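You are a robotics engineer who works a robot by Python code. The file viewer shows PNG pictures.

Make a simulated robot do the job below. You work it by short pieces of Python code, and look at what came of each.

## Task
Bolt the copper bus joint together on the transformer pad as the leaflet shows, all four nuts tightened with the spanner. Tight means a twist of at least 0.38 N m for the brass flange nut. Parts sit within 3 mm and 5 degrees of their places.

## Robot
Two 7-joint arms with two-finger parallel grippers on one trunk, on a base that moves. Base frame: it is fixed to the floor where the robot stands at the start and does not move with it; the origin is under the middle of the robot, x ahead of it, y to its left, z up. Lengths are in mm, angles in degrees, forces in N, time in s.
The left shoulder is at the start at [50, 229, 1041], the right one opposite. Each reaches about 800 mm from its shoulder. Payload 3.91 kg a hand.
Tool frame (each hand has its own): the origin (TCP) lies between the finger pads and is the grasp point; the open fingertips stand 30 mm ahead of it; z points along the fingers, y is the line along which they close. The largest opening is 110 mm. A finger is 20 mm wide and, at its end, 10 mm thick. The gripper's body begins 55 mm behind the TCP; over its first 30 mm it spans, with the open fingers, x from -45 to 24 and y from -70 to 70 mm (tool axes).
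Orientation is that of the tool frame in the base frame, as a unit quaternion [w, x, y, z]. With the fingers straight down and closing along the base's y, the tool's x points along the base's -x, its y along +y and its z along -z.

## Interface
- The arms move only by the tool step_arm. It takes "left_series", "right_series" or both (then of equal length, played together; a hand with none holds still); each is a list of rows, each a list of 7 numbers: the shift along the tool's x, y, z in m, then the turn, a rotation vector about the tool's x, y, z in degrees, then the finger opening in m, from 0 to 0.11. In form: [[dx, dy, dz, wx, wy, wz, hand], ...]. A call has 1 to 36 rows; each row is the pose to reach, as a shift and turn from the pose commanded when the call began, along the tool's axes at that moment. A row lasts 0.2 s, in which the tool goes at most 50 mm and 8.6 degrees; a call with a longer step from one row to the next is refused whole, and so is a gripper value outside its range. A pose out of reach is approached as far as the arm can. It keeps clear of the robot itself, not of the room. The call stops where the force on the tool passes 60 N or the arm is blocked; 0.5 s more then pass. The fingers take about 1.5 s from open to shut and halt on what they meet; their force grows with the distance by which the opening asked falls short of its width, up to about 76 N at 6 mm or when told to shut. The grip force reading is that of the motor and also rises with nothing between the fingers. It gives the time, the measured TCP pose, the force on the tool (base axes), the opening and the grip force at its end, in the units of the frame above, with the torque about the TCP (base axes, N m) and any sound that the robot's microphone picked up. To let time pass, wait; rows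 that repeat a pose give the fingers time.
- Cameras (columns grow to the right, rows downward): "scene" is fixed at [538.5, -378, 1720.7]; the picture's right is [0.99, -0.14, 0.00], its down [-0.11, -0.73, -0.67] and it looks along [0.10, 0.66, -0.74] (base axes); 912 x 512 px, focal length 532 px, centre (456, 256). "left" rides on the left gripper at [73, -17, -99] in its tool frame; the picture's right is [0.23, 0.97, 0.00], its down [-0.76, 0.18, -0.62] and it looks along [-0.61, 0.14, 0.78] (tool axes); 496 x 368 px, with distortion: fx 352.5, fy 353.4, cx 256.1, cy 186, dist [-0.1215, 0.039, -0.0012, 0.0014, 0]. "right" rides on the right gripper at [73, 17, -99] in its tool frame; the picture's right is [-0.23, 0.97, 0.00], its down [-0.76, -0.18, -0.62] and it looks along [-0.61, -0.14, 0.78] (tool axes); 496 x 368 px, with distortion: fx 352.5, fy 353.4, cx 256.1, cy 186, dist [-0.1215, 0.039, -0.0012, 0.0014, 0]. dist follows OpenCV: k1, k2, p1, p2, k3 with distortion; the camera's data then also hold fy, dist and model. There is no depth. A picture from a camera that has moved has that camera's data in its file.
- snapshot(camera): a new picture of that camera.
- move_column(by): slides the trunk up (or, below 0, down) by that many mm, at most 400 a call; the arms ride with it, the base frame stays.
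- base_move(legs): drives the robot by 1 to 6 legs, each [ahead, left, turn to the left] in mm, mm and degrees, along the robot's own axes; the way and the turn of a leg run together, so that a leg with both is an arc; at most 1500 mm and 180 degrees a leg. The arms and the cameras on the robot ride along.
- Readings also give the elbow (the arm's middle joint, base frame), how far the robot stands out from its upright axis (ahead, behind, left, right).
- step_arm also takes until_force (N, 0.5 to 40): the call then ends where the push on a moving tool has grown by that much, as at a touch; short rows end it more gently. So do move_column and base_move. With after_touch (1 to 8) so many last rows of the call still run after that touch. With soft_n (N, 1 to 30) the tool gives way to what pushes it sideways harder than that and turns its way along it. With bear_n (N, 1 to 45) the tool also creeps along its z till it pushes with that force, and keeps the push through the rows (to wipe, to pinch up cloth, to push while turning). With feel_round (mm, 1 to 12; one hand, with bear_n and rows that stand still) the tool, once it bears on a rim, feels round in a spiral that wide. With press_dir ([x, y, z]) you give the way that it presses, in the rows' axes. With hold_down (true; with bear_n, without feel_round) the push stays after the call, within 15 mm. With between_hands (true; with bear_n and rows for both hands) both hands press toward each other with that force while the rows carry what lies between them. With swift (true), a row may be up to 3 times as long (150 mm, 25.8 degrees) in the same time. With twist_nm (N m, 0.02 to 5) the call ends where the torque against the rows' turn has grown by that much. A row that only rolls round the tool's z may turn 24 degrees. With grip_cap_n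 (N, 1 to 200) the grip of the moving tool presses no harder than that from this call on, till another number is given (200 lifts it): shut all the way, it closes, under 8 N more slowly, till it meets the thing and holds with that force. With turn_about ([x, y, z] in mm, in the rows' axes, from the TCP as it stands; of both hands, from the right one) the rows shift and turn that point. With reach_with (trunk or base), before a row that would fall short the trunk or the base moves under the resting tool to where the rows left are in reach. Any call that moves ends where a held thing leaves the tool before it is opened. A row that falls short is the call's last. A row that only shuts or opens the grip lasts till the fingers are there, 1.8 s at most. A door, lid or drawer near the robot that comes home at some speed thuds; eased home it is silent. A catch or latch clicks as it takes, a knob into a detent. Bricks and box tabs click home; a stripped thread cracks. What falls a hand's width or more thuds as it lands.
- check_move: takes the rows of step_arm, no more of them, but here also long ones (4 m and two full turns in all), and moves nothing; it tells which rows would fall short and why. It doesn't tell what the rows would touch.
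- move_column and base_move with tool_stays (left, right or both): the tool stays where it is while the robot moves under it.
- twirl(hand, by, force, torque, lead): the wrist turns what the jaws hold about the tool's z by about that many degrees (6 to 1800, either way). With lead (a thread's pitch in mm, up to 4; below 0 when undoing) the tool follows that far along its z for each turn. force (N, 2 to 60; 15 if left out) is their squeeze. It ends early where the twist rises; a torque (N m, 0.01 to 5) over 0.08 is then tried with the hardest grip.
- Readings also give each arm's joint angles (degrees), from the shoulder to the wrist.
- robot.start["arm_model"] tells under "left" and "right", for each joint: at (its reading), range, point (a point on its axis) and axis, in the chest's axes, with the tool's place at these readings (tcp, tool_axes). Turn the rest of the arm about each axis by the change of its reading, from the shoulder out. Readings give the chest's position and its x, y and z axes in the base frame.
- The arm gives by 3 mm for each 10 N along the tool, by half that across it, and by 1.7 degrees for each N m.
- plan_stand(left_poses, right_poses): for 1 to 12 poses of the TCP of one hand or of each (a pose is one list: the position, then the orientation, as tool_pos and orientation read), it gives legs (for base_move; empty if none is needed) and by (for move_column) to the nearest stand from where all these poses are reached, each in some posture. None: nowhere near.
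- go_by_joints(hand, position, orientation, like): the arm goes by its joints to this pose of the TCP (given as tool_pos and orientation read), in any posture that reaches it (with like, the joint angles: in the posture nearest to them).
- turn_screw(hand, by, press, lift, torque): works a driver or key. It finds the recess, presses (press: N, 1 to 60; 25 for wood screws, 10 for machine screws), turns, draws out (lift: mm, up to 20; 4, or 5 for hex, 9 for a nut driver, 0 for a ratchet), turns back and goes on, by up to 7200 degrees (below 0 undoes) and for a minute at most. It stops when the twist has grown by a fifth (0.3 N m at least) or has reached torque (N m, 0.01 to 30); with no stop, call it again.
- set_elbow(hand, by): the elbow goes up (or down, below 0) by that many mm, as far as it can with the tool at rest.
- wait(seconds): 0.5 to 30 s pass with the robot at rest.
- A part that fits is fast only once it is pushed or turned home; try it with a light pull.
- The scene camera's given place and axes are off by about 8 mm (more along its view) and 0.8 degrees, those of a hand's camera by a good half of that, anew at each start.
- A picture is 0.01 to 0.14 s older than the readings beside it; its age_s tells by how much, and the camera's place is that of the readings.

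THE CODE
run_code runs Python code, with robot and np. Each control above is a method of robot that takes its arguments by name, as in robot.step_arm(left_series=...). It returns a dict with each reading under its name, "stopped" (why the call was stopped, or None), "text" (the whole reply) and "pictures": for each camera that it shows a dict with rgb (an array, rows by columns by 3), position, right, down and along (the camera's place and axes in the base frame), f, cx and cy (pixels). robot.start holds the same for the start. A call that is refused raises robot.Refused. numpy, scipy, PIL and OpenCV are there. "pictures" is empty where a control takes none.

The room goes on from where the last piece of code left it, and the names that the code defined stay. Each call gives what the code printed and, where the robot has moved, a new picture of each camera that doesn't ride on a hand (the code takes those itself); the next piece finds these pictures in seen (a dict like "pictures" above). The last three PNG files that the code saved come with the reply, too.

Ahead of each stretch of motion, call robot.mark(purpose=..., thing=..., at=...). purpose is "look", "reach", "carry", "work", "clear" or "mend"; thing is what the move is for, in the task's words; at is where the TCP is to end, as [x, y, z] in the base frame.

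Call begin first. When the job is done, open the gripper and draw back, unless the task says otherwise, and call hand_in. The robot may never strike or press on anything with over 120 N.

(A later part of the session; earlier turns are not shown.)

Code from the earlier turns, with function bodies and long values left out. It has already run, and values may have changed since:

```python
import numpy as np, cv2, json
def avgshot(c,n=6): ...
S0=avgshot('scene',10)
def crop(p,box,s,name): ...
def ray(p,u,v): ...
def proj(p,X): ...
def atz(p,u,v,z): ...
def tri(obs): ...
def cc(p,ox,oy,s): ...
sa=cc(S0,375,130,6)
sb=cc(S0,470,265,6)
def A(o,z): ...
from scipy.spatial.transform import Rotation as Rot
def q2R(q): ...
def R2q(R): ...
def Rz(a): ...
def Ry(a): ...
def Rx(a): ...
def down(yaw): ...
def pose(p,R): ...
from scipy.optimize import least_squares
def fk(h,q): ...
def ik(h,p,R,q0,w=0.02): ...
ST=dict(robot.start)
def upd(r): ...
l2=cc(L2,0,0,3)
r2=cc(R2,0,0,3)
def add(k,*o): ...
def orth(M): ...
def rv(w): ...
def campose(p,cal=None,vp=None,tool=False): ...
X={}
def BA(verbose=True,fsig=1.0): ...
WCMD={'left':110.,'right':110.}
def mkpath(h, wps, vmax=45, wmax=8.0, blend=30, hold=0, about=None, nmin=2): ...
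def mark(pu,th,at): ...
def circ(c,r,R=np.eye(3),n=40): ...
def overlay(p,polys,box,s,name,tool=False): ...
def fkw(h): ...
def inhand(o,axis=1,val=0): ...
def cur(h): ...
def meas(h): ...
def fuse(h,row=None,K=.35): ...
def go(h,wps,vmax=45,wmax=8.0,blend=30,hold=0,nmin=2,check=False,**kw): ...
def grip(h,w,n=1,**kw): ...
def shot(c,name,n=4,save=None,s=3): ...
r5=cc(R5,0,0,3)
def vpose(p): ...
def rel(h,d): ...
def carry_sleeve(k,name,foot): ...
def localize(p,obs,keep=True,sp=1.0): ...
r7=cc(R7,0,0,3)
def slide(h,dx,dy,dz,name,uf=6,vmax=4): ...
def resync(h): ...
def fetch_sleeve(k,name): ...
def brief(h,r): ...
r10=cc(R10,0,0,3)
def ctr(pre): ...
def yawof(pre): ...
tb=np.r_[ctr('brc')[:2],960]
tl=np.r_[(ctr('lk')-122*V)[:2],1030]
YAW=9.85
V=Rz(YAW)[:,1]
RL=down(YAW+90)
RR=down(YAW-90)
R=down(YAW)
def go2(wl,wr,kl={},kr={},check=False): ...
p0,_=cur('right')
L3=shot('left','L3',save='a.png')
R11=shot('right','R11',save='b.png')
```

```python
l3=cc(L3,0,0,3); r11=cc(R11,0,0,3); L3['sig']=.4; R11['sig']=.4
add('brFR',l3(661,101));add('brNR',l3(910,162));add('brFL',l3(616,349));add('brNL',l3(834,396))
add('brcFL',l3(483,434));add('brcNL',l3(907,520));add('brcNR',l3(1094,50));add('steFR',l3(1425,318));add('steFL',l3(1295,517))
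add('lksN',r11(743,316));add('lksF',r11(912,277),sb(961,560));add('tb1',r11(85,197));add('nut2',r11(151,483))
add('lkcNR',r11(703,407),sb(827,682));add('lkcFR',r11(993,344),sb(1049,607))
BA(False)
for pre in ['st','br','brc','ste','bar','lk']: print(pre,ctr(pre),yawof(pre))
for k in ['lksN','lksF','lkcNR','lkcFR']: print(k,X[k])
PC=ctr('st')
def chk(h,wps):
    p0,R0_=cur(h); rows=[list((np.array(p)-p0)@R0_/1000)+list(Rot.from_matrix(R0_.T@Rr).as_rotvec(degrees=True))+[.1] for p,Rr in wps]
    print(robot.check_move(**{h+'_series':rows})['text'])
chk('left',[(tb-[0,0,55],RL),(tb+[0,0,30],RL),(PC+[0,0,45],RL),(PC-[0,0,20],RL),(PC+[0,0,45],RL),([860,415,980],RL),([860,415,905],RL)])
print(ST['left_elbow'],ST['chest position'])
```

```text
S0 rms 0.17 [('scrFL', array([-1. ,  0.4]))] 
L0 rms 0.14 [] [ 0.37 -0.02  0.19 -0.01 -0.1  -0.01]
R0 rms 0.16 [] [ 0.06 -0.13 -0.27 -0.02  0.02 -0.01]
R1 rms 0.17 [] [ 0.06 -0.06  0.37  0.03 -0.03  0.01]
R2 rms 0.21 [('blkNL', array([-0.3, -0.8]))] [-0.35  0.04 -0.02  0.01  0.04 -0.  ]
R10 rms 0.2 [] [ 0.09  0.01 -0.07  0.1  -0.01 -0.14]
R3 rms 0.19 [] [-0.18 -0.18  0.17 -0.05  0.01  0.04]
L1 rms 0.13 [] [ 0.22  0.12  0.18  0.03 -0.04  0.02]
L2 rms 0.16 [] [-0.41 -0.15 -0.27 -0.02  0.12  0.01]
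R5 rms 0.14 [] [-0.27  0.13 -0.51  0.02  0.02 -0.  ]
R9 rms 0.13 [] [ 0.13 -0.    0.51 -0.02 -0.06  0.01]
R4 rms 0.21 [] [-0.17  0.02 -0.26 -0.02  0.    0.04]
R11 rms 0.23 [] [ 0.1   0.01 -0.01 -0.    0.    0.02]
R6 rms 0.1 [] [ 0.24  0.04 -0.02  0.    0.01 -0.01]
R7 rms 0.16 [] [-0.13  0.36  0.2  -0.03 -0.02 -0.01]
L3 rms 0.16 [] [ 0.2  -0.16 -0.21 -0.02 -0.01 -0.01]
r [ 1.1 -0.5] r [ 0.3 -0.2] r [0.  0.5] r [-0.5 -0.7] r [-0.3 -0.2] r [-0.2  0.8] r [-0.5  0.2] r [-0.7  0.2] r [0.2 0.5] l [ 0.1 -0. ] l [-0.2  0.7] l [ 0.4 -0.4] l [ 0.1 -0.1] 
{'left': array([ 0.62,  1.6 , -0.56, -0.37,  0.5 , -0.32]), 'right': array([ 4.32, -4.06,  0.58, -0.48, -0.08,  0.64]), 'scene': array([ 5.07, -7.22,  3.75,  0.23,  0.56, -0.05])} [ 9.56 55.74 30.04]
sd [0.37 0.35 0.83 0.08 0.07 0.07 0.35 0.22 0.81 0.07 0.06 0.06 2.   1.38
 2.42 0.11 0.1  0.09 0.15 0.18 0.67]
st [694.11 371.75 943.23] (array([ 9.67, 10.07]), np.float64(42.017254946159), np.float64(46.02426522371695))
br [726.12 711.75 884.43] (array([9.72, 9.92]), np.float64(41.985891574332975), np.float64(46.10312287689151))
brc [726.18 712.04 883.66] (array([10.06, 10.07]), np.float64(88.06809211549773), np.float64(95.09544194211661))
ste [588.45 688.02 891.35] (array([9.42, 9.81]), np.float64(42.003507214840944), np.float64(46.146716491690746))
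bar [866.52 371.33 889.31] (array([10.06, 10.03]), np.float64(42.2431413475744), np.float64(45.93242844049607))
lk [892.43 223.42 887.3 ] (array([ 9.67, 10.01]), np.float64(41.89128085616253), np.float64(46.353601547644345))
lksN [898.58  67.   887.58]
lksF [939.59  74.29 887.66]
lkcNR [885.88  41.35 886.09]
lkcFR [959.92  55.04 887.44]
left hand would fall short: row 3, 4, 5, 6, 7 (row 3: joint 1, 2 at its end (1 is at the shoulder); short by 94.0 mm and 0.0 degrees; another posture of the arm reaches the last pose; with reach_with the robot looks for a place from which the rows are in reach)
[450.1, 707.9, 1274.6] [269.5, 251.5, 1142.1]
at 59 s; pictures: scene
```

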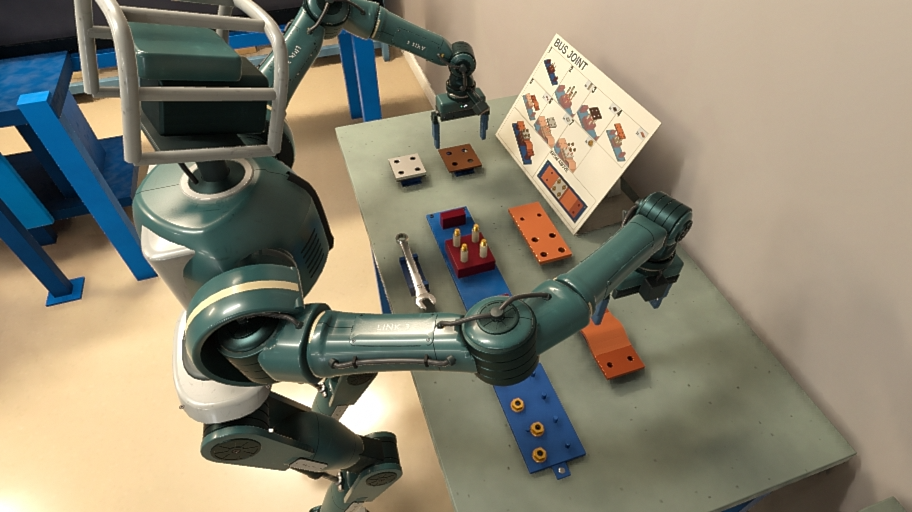

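```python
def ikw(h,p,Rr,q0,w=.02):
    Cx=np.array(ST['chest axes']).T; return ik(h,Cx.T@(np.array(p)-ST['chest position']),Cx.T@Rr,np.array(q0,float),w)
def fkw2(h,q):
    Cx=np.array(ST['chest axes']).T; c=np.array(ST['chest position']); p,Rr,pts=fk(h,q); return c+Cx@p,Cx@Rr,[c+Cx@x for x in pts]
qa=np.array(ST['left_joint angles'])
for pa,pb in[(tb,tb),(tb+[0,0,30],PC+[0,0,70])]:
    q1,e1=ikw('left',pa,RL,qa,0); q2,e2=ikw('left',pb,RL,[100,40,-100,90,-80,84,-30]); print(q1,e1,q2,e2)
    for s in np.linspace(0,1,9):
        p,Rr,pts=fkw2('left',q1+(q2-q1)*s); print(p.round(),Rr[:,2],pts[3].round())
```

```text
[-53.84 140.09  26.44  77.34 -51.13  63.79 -77.43] 1.9805669797033653e-12 [  98.89   54.68 -102.36   77.35  -83.88   86.18  -67.93] 0.0005181060558664955
[727. 712. 960.] [ 0.  0. -1.] [ 452.  710. 1271.]
[ 657.  841. 1022.] [ 0.06  0.1  -0.99] [ 368.  741. 1295.]
[ 571.  915. 1027.] [ 0.09  0.08 -0.99] [ 292.  764. 1278.]
[513. 935. 984.] [ 0.11 -0.02 -0.99] [ 243.  781. 1232.]
[507. 911. 922.] [ 0.13 -0.17 -0.98] [ 232.  791. 1174.]
[548. 860. 878.] [ 0.11 -0.28 -0.95] [ 259.  795. 1124.]
[612. 798. 869.] [ 0.05 -0.32 -0.95] [ 314.  792. 1102.]
[676. 744. 898.] [-0.   -0.23 -0.97] [ 378.  780. 1117.]
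[727. 712. 960.] [ 0.  0. -1.] [ 430.  756. 1168.]
[-50.67 140.02  27.02  76.89 -50.57  67.62 -77.76] 4.937707637330258e-07 [ 107.12   22.14 -100.06   97.17  -74.67   84.77  -16.9 ] 0.00030833274309807735
[727. 712. 990.] [ 0.  0. -1.] [ 445.  709. 1282.]
[ 644.  828. 1028.] [ 0.08 -0.   -1.  ] [ 347.  752. 1288.]
[572. 868. 999.] [ 0.15 -0.13 -0.98] [ 271.  779. 1243.]
[557. 836. 937.] [ 0.2  -0.34 -0.92] [ 243.  793. 1169.]
[599. 748. 894.] [ 0.19 -0.54 -0.82] [ 271.  793. 1097.]
[658. 630. 898.] [ 0.08 -0.65 -0.76] [ 343.  778. 1058.]
[695. 510. 937.] [-0.06 -0.6  -0.79] [ 433.  746. 1070.]
[701. 417. 980.] [-0.12 -0.38 -0.92] [ 508.  697. 1132.]
[ 694.  372. 1013.] [ 0. -0. -1.] [ 542.  630. 1225.]
at 59 s; pictures: none, as the robot has not moved
```

```python
for pa in [[727,712,1060],[660,720,1060],[600,740,1050],[560,760,1030],[600,700,1080]]:
  for zb in [1000]:
    pa=np.array(pa,float); pb=np.array([726,712,zb])
    q1,e1=ikw('left',pa,RL,qa,0); q2,e2=ikw('left',pb,RL,[90,55,-93,80,-88,90,-62],0)
    ps=np.array([fkw2('left',q1+(q2-q1)*s)[0] for s in np.linspace(0,1,21)])
    d=pb-pa; tt=np.clip((ps-pa)@d/(d@d),0,1); dev=np.linalg.norm(ps-pa-tt[:,None]*d,axis=1).max()
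    print(pa,zb,q1.round(),round(e1,1),q2.round(),'minz',ps[:,2].min().round(),ps[ps[:,2].argmin()].round(),'dev',dev.round())
```

```text
[ 727.  712. 1060.] 1000 [-45. 140.  30.  74. -50.  77. -79.] 0.0 [ 93.  55. -86.  77. -90.  97. -68.] minz 924.0 [608. 816. 924.] dev 304.0
[ 660.  720. 1060.] 1000 [-31. 132.  21.  90. -54.  75. -75.] 0.0 [ 93.  55. -86.  77. -90.  97. -68.] minz 932.0 [608. 803. 932.] dev 207.0
[ 600.  740. 1050.] 1000 [-17. 125.   8. 101. -58.  75. -76.] 0.0 [ 93.  55. -86.  77. -90.  97. -68.] minz 936.0 [623. 777. 936.] dev 130.0
[ 560.  760. 1030.] 1000 [ -5. 121.  -4. 106. -62.  73. -78.] 0.0 [ 93.  55. -86.  77. -90.  97. -68.] minz 933.0 [614. 774. 933.] dev 96.0
[ 600.  700. 1080.] 1000 [-14. 130.  11. 104. -53.  76. -71.] 0.0 [ 93.  55. -86.  77. -90.  97. -68.] minz 949.0 [639. 764. 949.] dev 156.0
at 59 s; pictures: none, as the robot has not moved
```

```python
pa=np.array([600,725,1100.]); pb=np.array([726,712,1005.])
mark('reach','brown insulating plate',pb)
go('left',[(pa,RL,110)])
try:
    r=upd(robot.go_by_joints(hand='left',position=pb.tolist(),orientation=R2q(RL),like=[93,55,-86,77,-90,97,-68])); brief('left',r); resync('left')
except robot.Refused as e: print('refused',e)
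L4=shot('left','L4',save='a.png')
```

```text
left t 60.4 pos [600.3, 725.0, 1099.2] ypr [99.82  0.25 -0.06] F [0.0, 0.2, 0.8] T [0.0, -0.05, -0.02] w 110.1 g 0.0 q [-14, 126, 14, 99, -56, 82, -74] | stop: None {}
left t 64.5 pos [726.7, 712.2, 1005.0] ypr [99.98  0.18 -0.15] F [-0.5, 0.5, -0.4] T [0.0, -0.02, 0.03] w 110.1 g 0.0 q [93, 55, -84, 77, -90, 98, -68] | stop: None {}
sync [ 725.93  711.74 1005.57]
at 64 s; pictures: scene, a.png
```

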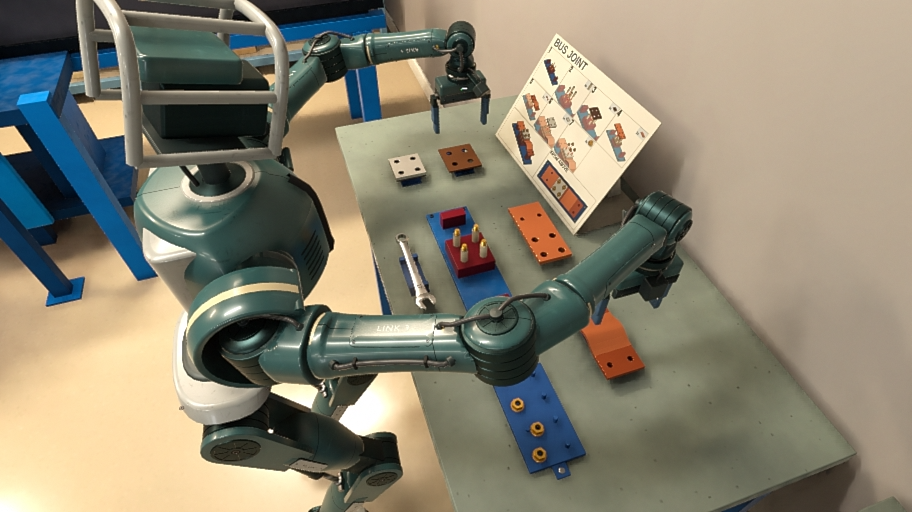

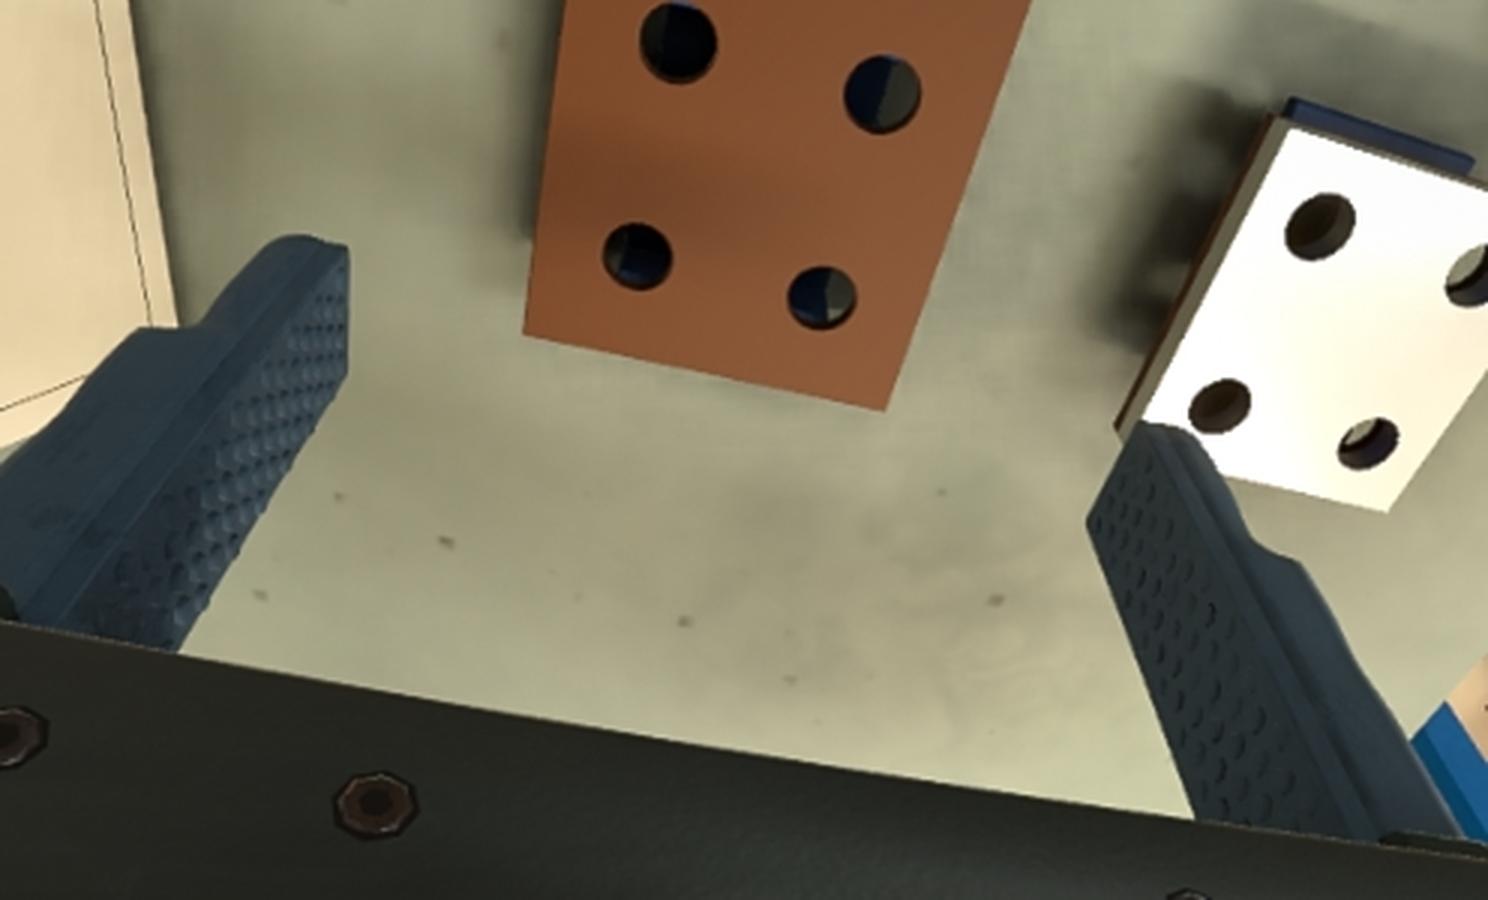

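```python
l4=cc(L4,0,0,3)
localize(L4,[('brFR',l4(679,42)),('brNR',l4(883,94)),('brFL',l4(638,257)),('brNL',l4(822,298)),('brcFL',l4(523,333)),('brcNL',l4(886,412)),('steFR',l4(1320,227)),('steFL',l4(1220,406)),('steNL',l4(1368,443))])
t=np.r_[ctr('br')[:2],906]
mark('reach','brown insulating plate',t)
go('left',[(t,RL,102)],vmax=30)
grip('left',0,grip_cap_n=35); resync('left')
L5=shot('left','L5',save='a.png')
```

```text
loc [ 0.12  0.12 -0.43 -0.    0.   -0.05] res px [-0.2 -0.1  0.  -0.   0.  -0.2  0.2  0.1  0.1  0.2  0.2 -0.5  0.1 -0.3
  0.2  0.3 -0.6  0.5]
left t 66.1 pos [726.8, 712.6, 905.5] ypr [99.98 -0.26  0.22] F [0.0, 0.5, 0.6] T [-0.01, 0.02, -0.01] w 102.0 g 0.0 q [83, 55, -87, 77, -94, 87, -68] | stop: None {}
left t 67.4 pos [725.9, 712.1, 906.0] ypr [99.98 -0.26  0.22] F [0.5, 0.4, -0.2] T [-0.03, 0.01, -0.01] w 86.7 g 28.9 q [83, 55, -87, 77, -94, 87, -68] | stop: None {'left_mean force': [0.04, 0.03, -0.21]}
sync [725.55 711.65 906.35]
at 67 s; pictures: scene, a.png
```

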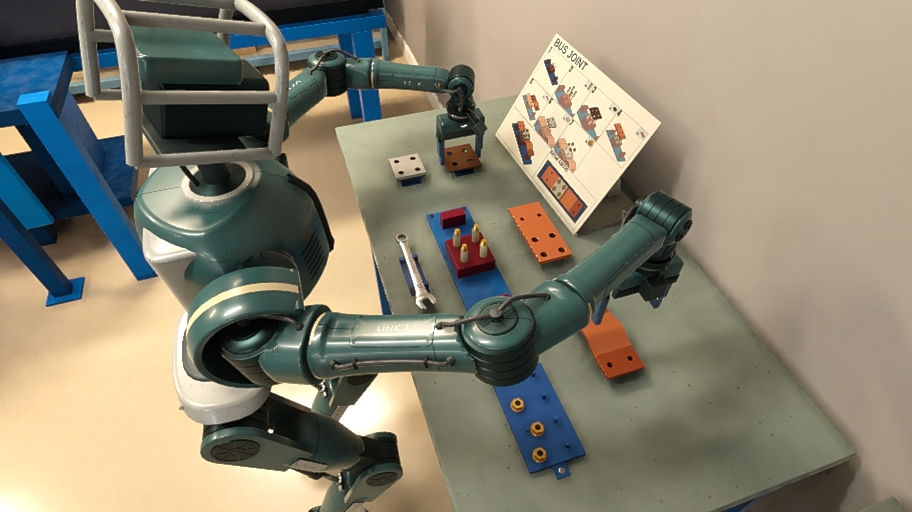

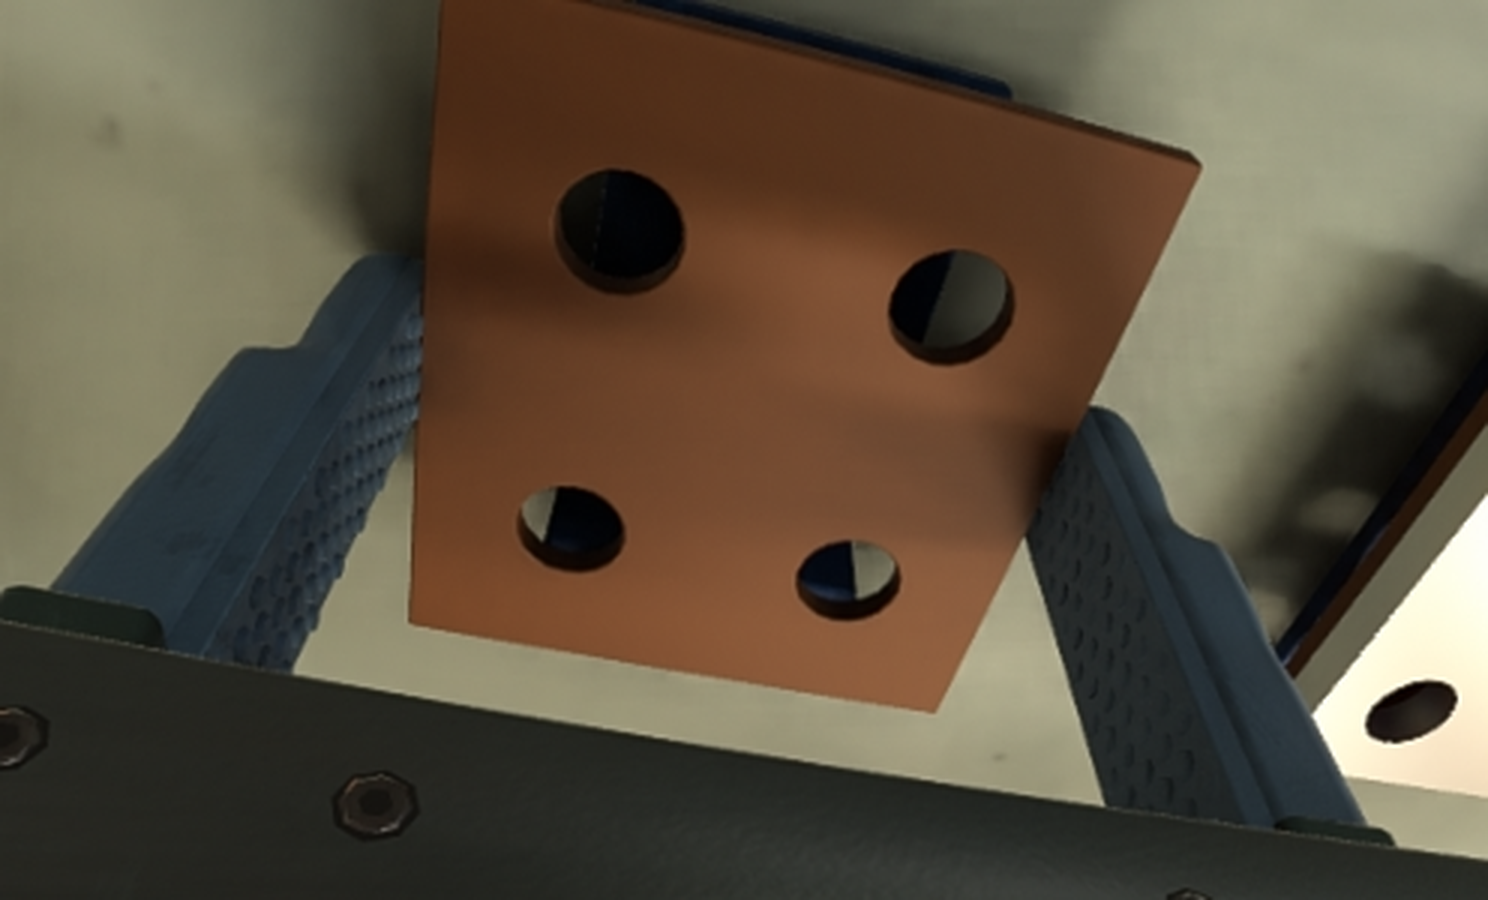

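```python
def fitobj(p,obs,x0,tilt=1.0):
    M=np.array([m for m,_ in obs],float); uv=np.array([o[1:] for _,o in obs]); q=campose(p,tool=True)
    def f(x): return np.r_[((proj(q,M@rv(x[3:]).T+x[:3])-uv)/.3).ravel(),x[3:5]/tilt,(x[:3]-x0[:3])/20,(x[5]-x0[5])/10]
    s=least_squares(f,np.array(x0,float)); print('obj',s.x,'res',(s.fun[:-6]*.3).round(1)); return s.x
l5=cc(L5,0,0,3)
xo=fitobj(L5,[((23,-21,0),l5(620,231)),((23,21,0),l5(952,307)),((-23,-21,0),l5(571,529)),((-23,21,0),l5(848,580)),((-47.5,-44,0),l5(409,622)),((-47.5,44,0),l5(935,713)),((47.5,44,0),l5(1203,166))],[0,0,22,0,0,0])
p0,_=cur('left'); t=PC+[0,0,9]-RL@xo[:3]
mark('carry','brown insulating plate',t)
go('left',[(np.r_[p0[:2],975],RL,None),(p0+(t-p0)*[.5,.5,0]+[0,0,1000-p0[2]],RL,None),(t+[0,0,24],RL,None),(t,RL,None)],blend=25,vmax=40)
L6=shot('left','L6',save='a.png')
```

```text
obj [-0.41 -0.12 22.61  0.24 -0.21  0.14] res [ 0.1 -0.1 -0.2 -0.1 -0.1 -0.2 -0.   0.1 -0.3  0.1  0.6 -0.2 -0.   0.3]
left t 70.4 pos [694.2, 371.9, 972.2] ypr [99.41 -0.15 -0.17] F [-0.2, -0.7, 0.4] T [-0.04, 0.0, 0.01] w 86.7 g 29.1 q [90, 23, -86, 98, -90, 94, -15] | stop: None {}
at 70 s; pictures: scene, a.png
```

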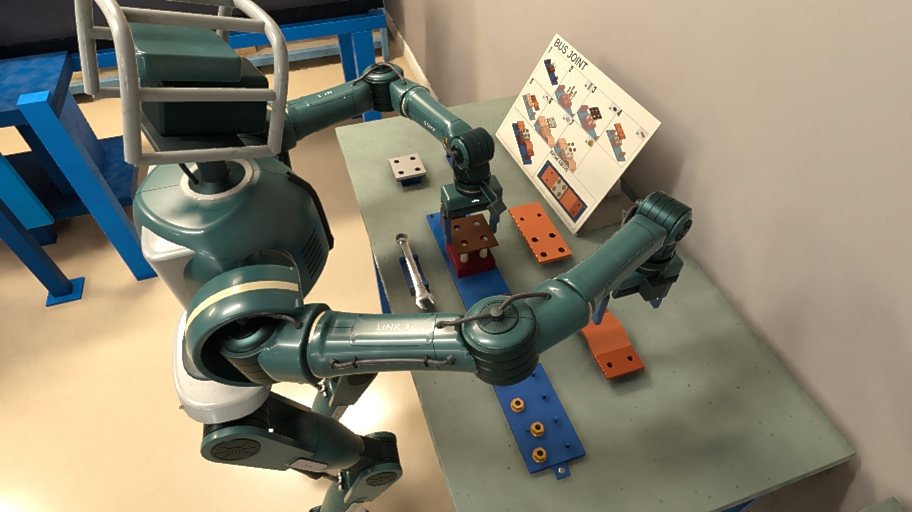

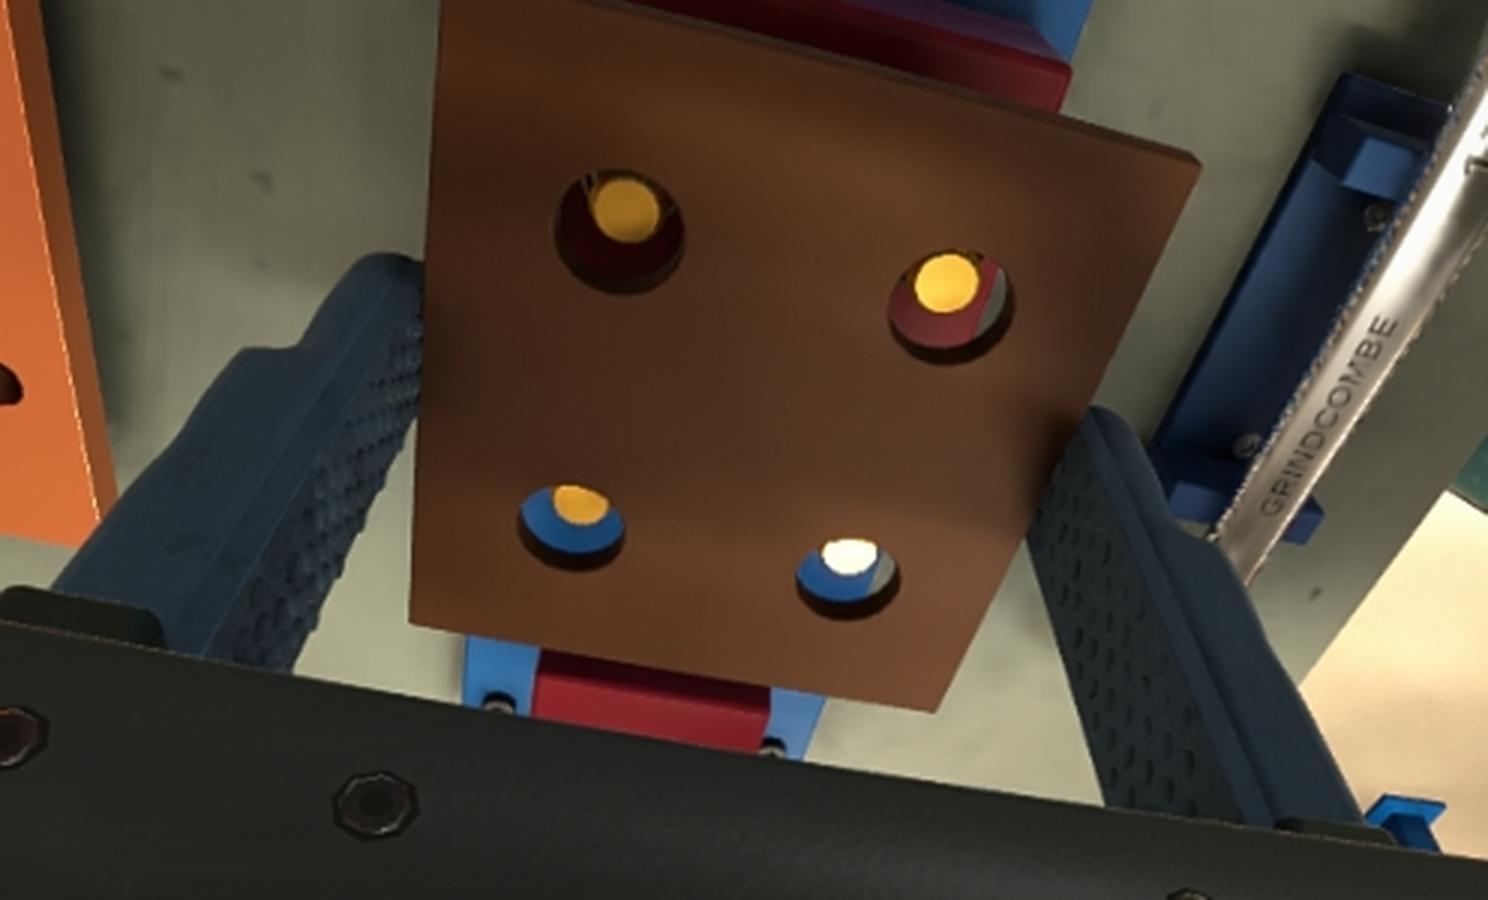

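```python
l6=cc(L6,0,0,3)
ob=[l6(627,211),l6(947,283),l6(580,502),l6(849,554)]
xs=fitobj(L6,list(zip([(23,-21,0),(23,21,0),(-23,-21,0),(-23,21,0)],ob)),[0,0,30,0,0,0],tilt=.3)
tp,tR=localize(L6,list(zip(['stFR','stNR','stFL','stNL'],ob)))
print(tR.T@(PC-tp),xo)
M4=np.array([(23,-21,0),(23,21,0),(-23,-21,0),(-23,21,0)],float)
overlay(L6,[circ(xo[:3]+rv(xo[3:])@m,8) for m in M4]+[circ(xs[:3]+rv(xs[3:])@m,4.2) for m in M4],(170,40,350,220),7,'a.png',tool=True)
```

```text
obj [-0.04  0.15 28.69 -0.11 -0.05 -0.25] res [ 0.  -0.1  0.   0.1 -0.1  0.2  0.1 -0.2]
loc [-0.28 -0.01 -0.73  0.   -0.01  0.06] res px [-0.2 -0.1 -0.3 -0.   0.4  0.2  0.3 -0.2]
[-0.15  0.21 28.9 ] [-0.41 -0.12 22.61  0.24 -0.21  0.14]
at 70 s; pictures: a.png
```

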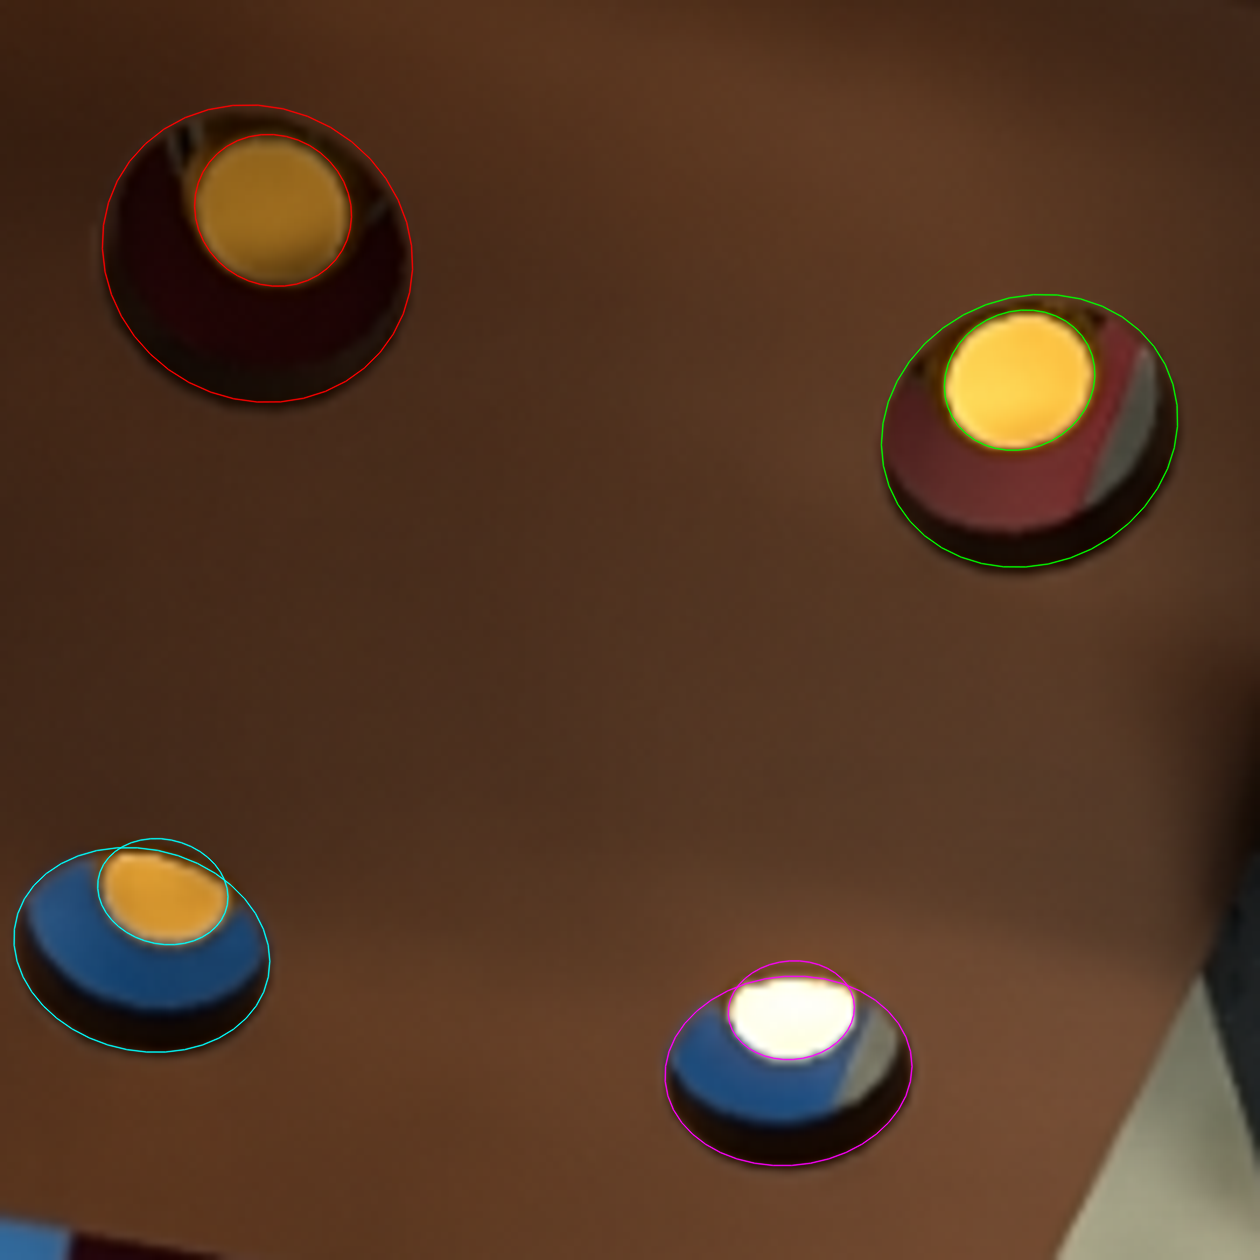

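```python
def slide(h,dx,dy,dz,name,uf=6,vmax=4,dw=(0,0,0),z1=3):
    t=rel(h,[dx,dy,0])-[0,0,dz]; mark('carry',name,t); Rn=cur(h)[1]@rv(dw)
    return go(h,[(rel(h,[dx,dy,0])-[0,0,z1],Rn,None),(t,None,None)],vmax=vmax,blend=1,until_force=uf)
r=slide('left',.3,.3,48.5,'brown insulating plate',uf=6,dw=(0,0,-.35))
shot('left','tmp',save='a.png',s=2);
```

```text
left t 72.5 pos [692.2, 370.8, 959.1] ypr [99.98  0.03 -0.32] F [-0.2, -0.6, -0.9] T [-0.05, -0.03, 0.03] w 86.7 g 29.1 q [88, 23, -86, 99, -92, 93, -14] | stop: stopped in row 8 (left hand): the force on the tool changed by as much as was asked; the commanded pose now lies on the row's line, as far along as the tool got {}
at 72 s; pictures: scene, a.png
```

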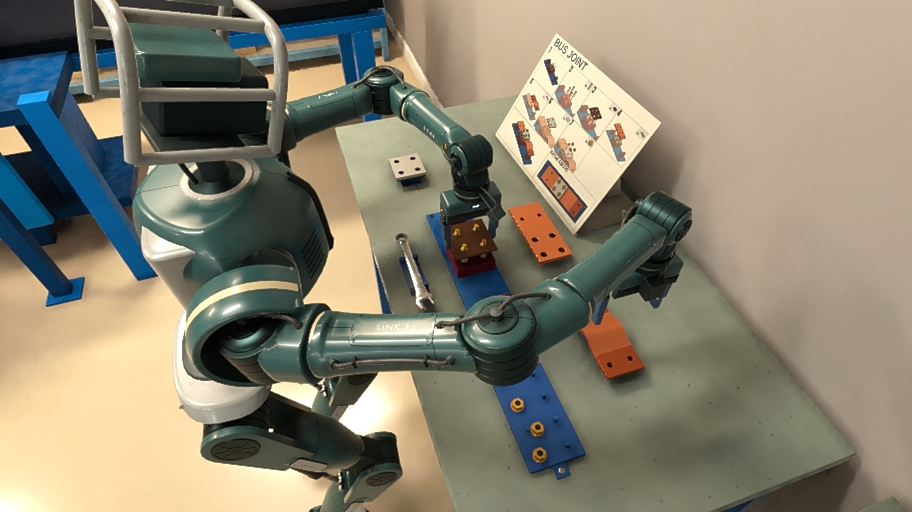

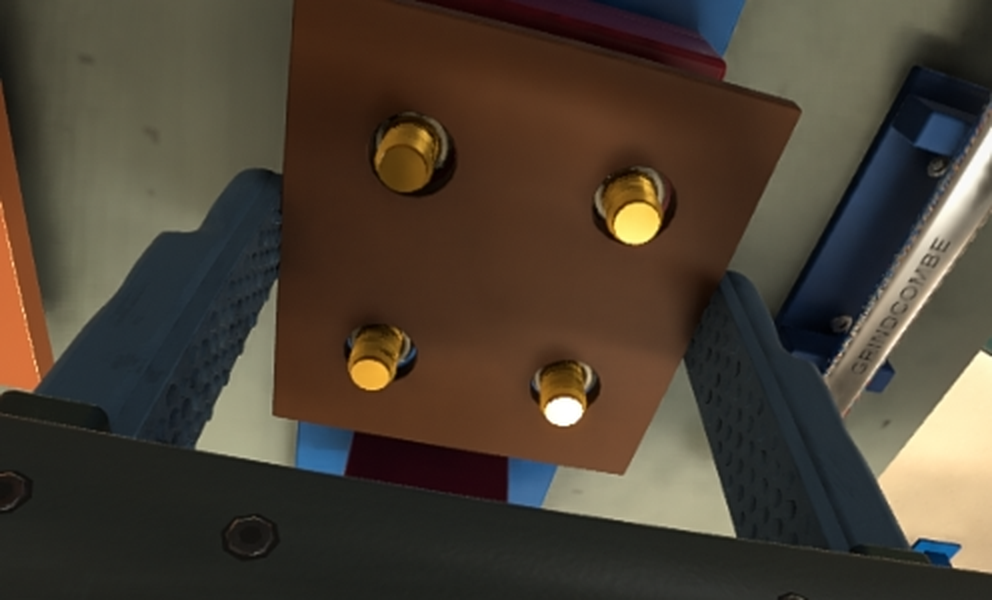

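```python
L7=shot('left','L7')
def blob(p,u,v,r=14,frac=.5):
    # centre of the evenly lit stud face around a seed
    im=cv2.resize(p['rgb'],None,fx=4,fy=4,interpolation=cv2.INTER_CUBIC).astype(float); U4,V4=int((u+.5)*4),int((v+.5)*4)
    return im[V4,U4]
l7=cc(L7,0,0,2)
ob=[l7(403,168),l7(636,223),l7(371,373),l7(564,411)]
xs=fitobj(L7,list(zip(M4,ob)),[0,0,16,0,0,0],tilt=.3)
overlay(L7,[circ(xo[:3]+rv(xo[3:])@m,8) for m in M4]+[circ(xs[:3]+rv(xs[3:])@m,4.2) for m in M4],(170,40,350,220),7,'a.png',tool=True)
```

```text
obj [-0.05 -1.09 14.31 -0.48 -0.15  0.21] res [ 0.1  0.3  0.3 -0.2 -0.2  0.2 -0.2 -0.3]
at 72 s; pictures: a.png
```

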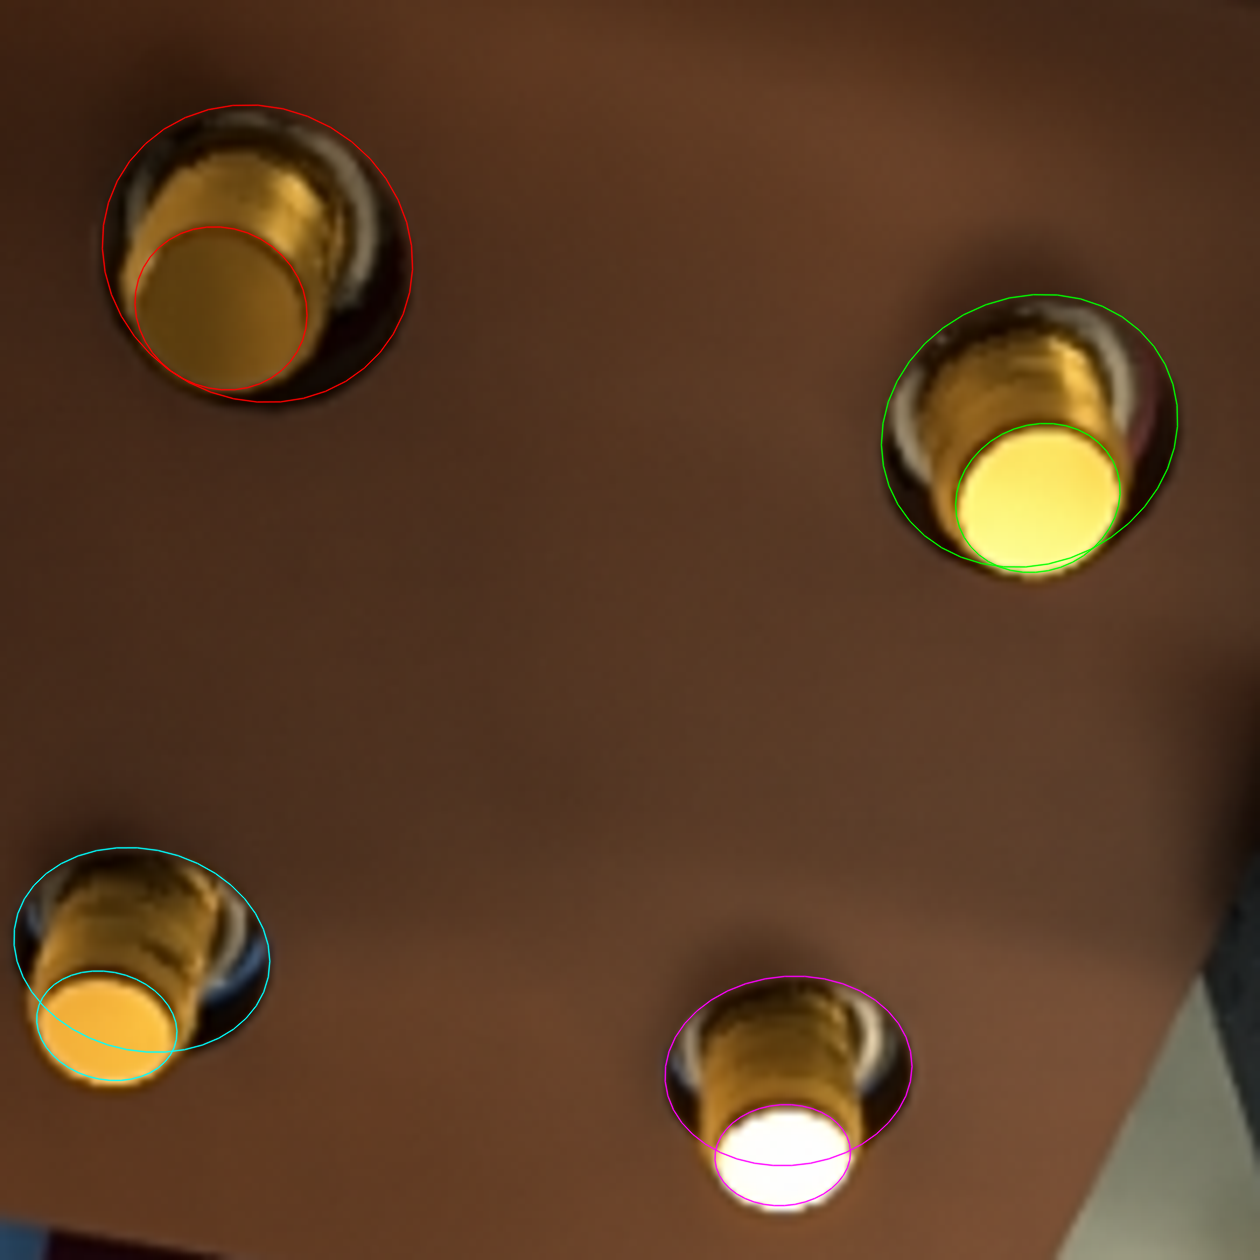

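```python
p0,_=cur('left'); mark('carry','brown insulating plate',p0-[0,0,35])
rows=[[.0003,-.001,0,0,0,0,0],[.0003,-.001,.0005,0,0,0,0],[.0003,-.001,.002,0,0,0,0]]+[[.0003,-.001,z/1000,0,0,0,0] for z in [5,9,13,17,21,25,29,32,34,35]]
r=upd(robot.step_arm(left_series=rows,until_force=7)); brief('left',r); resync('left')
shot('left','tmp',save='a.png',s=2);
```

```text
left t 76.0 pos [694.9, 370.8, 926.1] ypr [99.98 -0.25  0.06] F [-0.8, 0.3, 0.8] T [0.01, 0.03, -0.02] w 86.7 g 29.5 q [85, 23, -89, 98, -94, 90, -15] | stop: stopped in row 13 (left hand): the force on the tool changed by as much as was asked; the commanded pose now lies on the row's line, as far along as the tool got {}
sync [693.84 370.37 926.52]
at 76 s; pictures: scene, a.png
```

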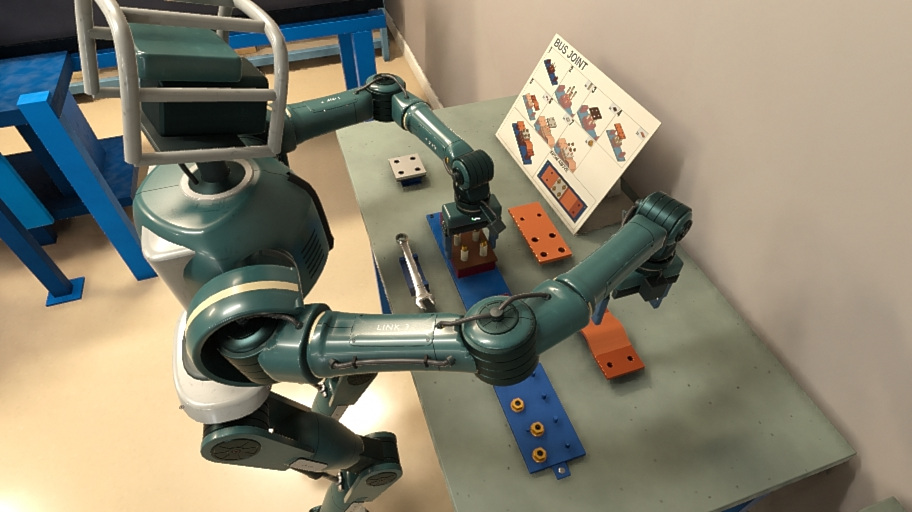

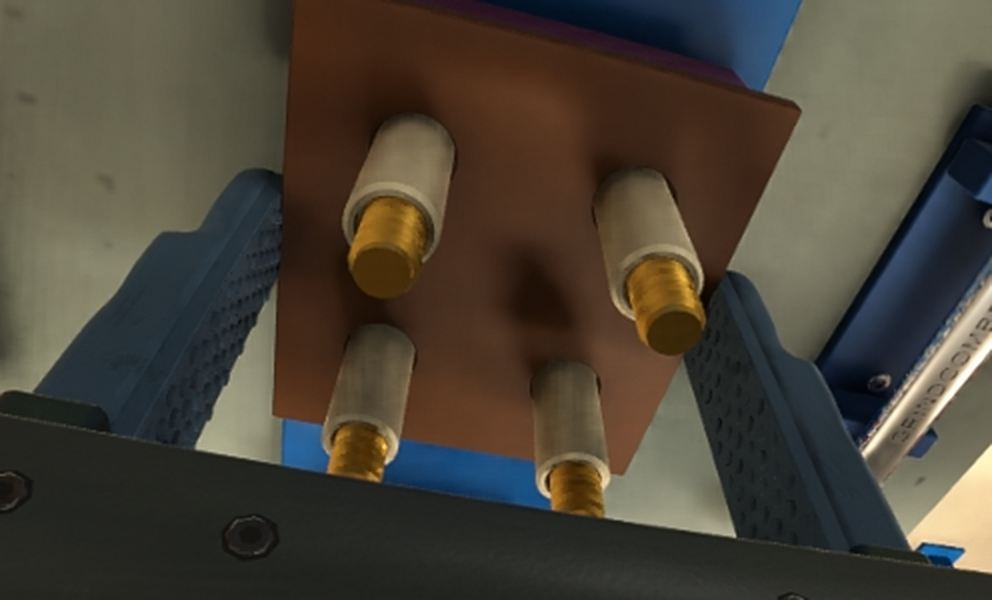

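```python
add('barcNL',sa(798,470),r2(1103,474),r7(1384,524),r10(1368,636),r5(1209,563));add('barcFL',sa(980,429),r2(1111,595),l2(355,629))
add('barcNR',sa(990,793),r2(733,549),r5(556,685));add('barcFR',sa(1183,742),r2(772,659))
add('lkcNL',sb(505,137),r7(473,693),r5(334,717));add('lkcFL',sb(706,80),r2(644,680))
BA(False); PC=ctr('st')
for pre in ['bar','lk']:
    for s in ['NL','FL','NR','FR']: print(pre,s,Rz(10).T@(X[pre+'c'+s]-ctr(pre)))
    print(ctr(pre),yawof(pre+'c'))
print(PC,yawof('st'))
p0,_=cur('left'); mark('clear','brown insulating plate',np.r_[p0[:2],995]); grip('left',102); resync('left'); p0,_=cur('left')
t=np.r_[(ctr('bar')+50*V)[:2],955]
mark('reach','flat copper bar',t)
go('left',[(np.r_[p0[:2],1003],RL,None),(t+[0,0,40],RL,96),(t,RL,96)],blend=22)
L8=shot('left','L8',save='a.png')
```

```text
S0 rms 0.17 [('scrFL', array([-1. ,  0.3]))] 
L0 rms 0.13 [] [ 0.35 -0.01  0.22 -0.   -0.1  -0.01]
R0 rms 0.16 [] [ 0.06 -0.13 -0.26 -0.02  0.02 -0.01]
R1 rms 0.17 [] [ 0.09 -0.05  0.36  0.02 -0.03  0.02]
R2 rms 0.2 [('blkNL', array([-0.3, -0.8]))] [-0.31  0.04 -0.01  0.01  0.04  0.  ]
R10 rms 0.22 [] [ 0.13  0.06 -0.1   0.07 -0.   -0.13]
R3 rms 0.19 [] [-0.15 -0.17  0.15 -0.05  0.01  0.04]
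L1 rms 0.14 [] [ 0.22  0.1   0.18  0.02 -0.04  0.02]
L2 rms 0.17 [] [-0.44 -0.2  -0.26 -0.02  0.12  0.01]
R5 rms 0.14 [] [-0.26  0.16 -0.47  0.03  0.02 -0.01]
R9 rms 0.13 [] [ 0.13  0.01  0.53 -0.01 -0.06  0.01]
R4 rms 0.21 [] [-0.15  0.04 -0.29 -0.02  0.    0.04]
R11 rms 0.23 [] [ 0.12 -0.01  0.04 -0.    0.    0.02]
R6 rms 0.15 [] [ 0.21  0.11  0.05  0.    0.01 -0.01]
L6 rms 0.17 [] [-0.23 -0.08 -0.27 -0.   -0.    0.02]
R7 rms 0.17 [] [-0.15  0.34  0.34 -0.   -0.02 -0.02]
L4 rms 0.14 [] [ 0.13  0.01 -0.11 -0.    0.   -0.03]
L3 rms 0.13 [] [ 0.19 -0.18 -0.07 -0.02 -0.01 -0.01]
r [ 1.2 -0.5] r [ 0.4 -0.3] r [-0.2  0.4] r [-0.7 -0.8] r [-0.3 -0.3] r [-0.2  0.7] r [-0.6  0.2] r [-0.7  0.1] r [0.1 0.5] l [-0.1  0. ] l [-0.4  0.8] l [ 0.6 -0.2] l [0.2 0.1] 
{'left': array([ 0.6 ,  1.61, -0.34, -0.38,  0.5 , -0.33]), 'right': array([ 4.37, -4.06,  0.41, -0.47, -0.08,  0.65]), 'scene': array([ 4.57, -6.92,  4.5 ,  0.2 ,  0.59, -0.05])} [ 9.56 55.74 30.04]
sd [0.33 0.33 0.79 0.08 0.07 0.07 0.31 0.22 0.78 0.07 0.05 0.06 1.82 1.28
 2.27 0.1  0.09 0.08 0.15 0.16 0.66]
bar NL [-38.15 134.51   0.34]
bar FL [ 39.54 135.77  -1.7 ]
bar NR [-36.97 -40.13  -0.95]
bar FR [ 38.41 -39.78  -0.63]
[866.55 371.39 889.38] (array([10.61, 10.01]), np.float64(76.54341278237159), np.float64(175.09275717935475))
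lk NL [-37.07  39.83  -1.85]
lk FL [38.76 39.96 -0.76]
lk NR [ -38.02 -178.17   -1.17]
lk FR [  37.29 -177.56    0.2 ]
[892.43 223.44 887.4 ] (array([10.28,  9.68]), np.float64(75.5832966863616), np.float64(217.76835064088206))
[694.11 371.81 943.33] (array([9.66, 9.91]), np.float64(42.09478141349573), np.float64(46.0644380747674))
left t 76.6 pos [694.9, 371.0, 926.2] ypr [99.98  0.22  0.26] F [-0.5, -0.5, 0.3] T [0.0, 0.03, -0.03] w 101.9 g 0.1 q [85, 23, -88, 98, -94, 90, -15] | stop: None {'left_mean force': [0.13, -0.22, -0.11]}
sync [694.14 370.69 926.45]
left t 78.8 pos [859.0, 422.3, 955.2] ypr [99.98 -0.16 -0.01] F [-0.3, -0.3, 0.2] T [0.01, 0.01, -0.03] w 96.1 g 0.1 q [89, 5, -87, 43, -93, 92, -52] | stop: None {}
at 79 s; pictures: scene, a.png
```

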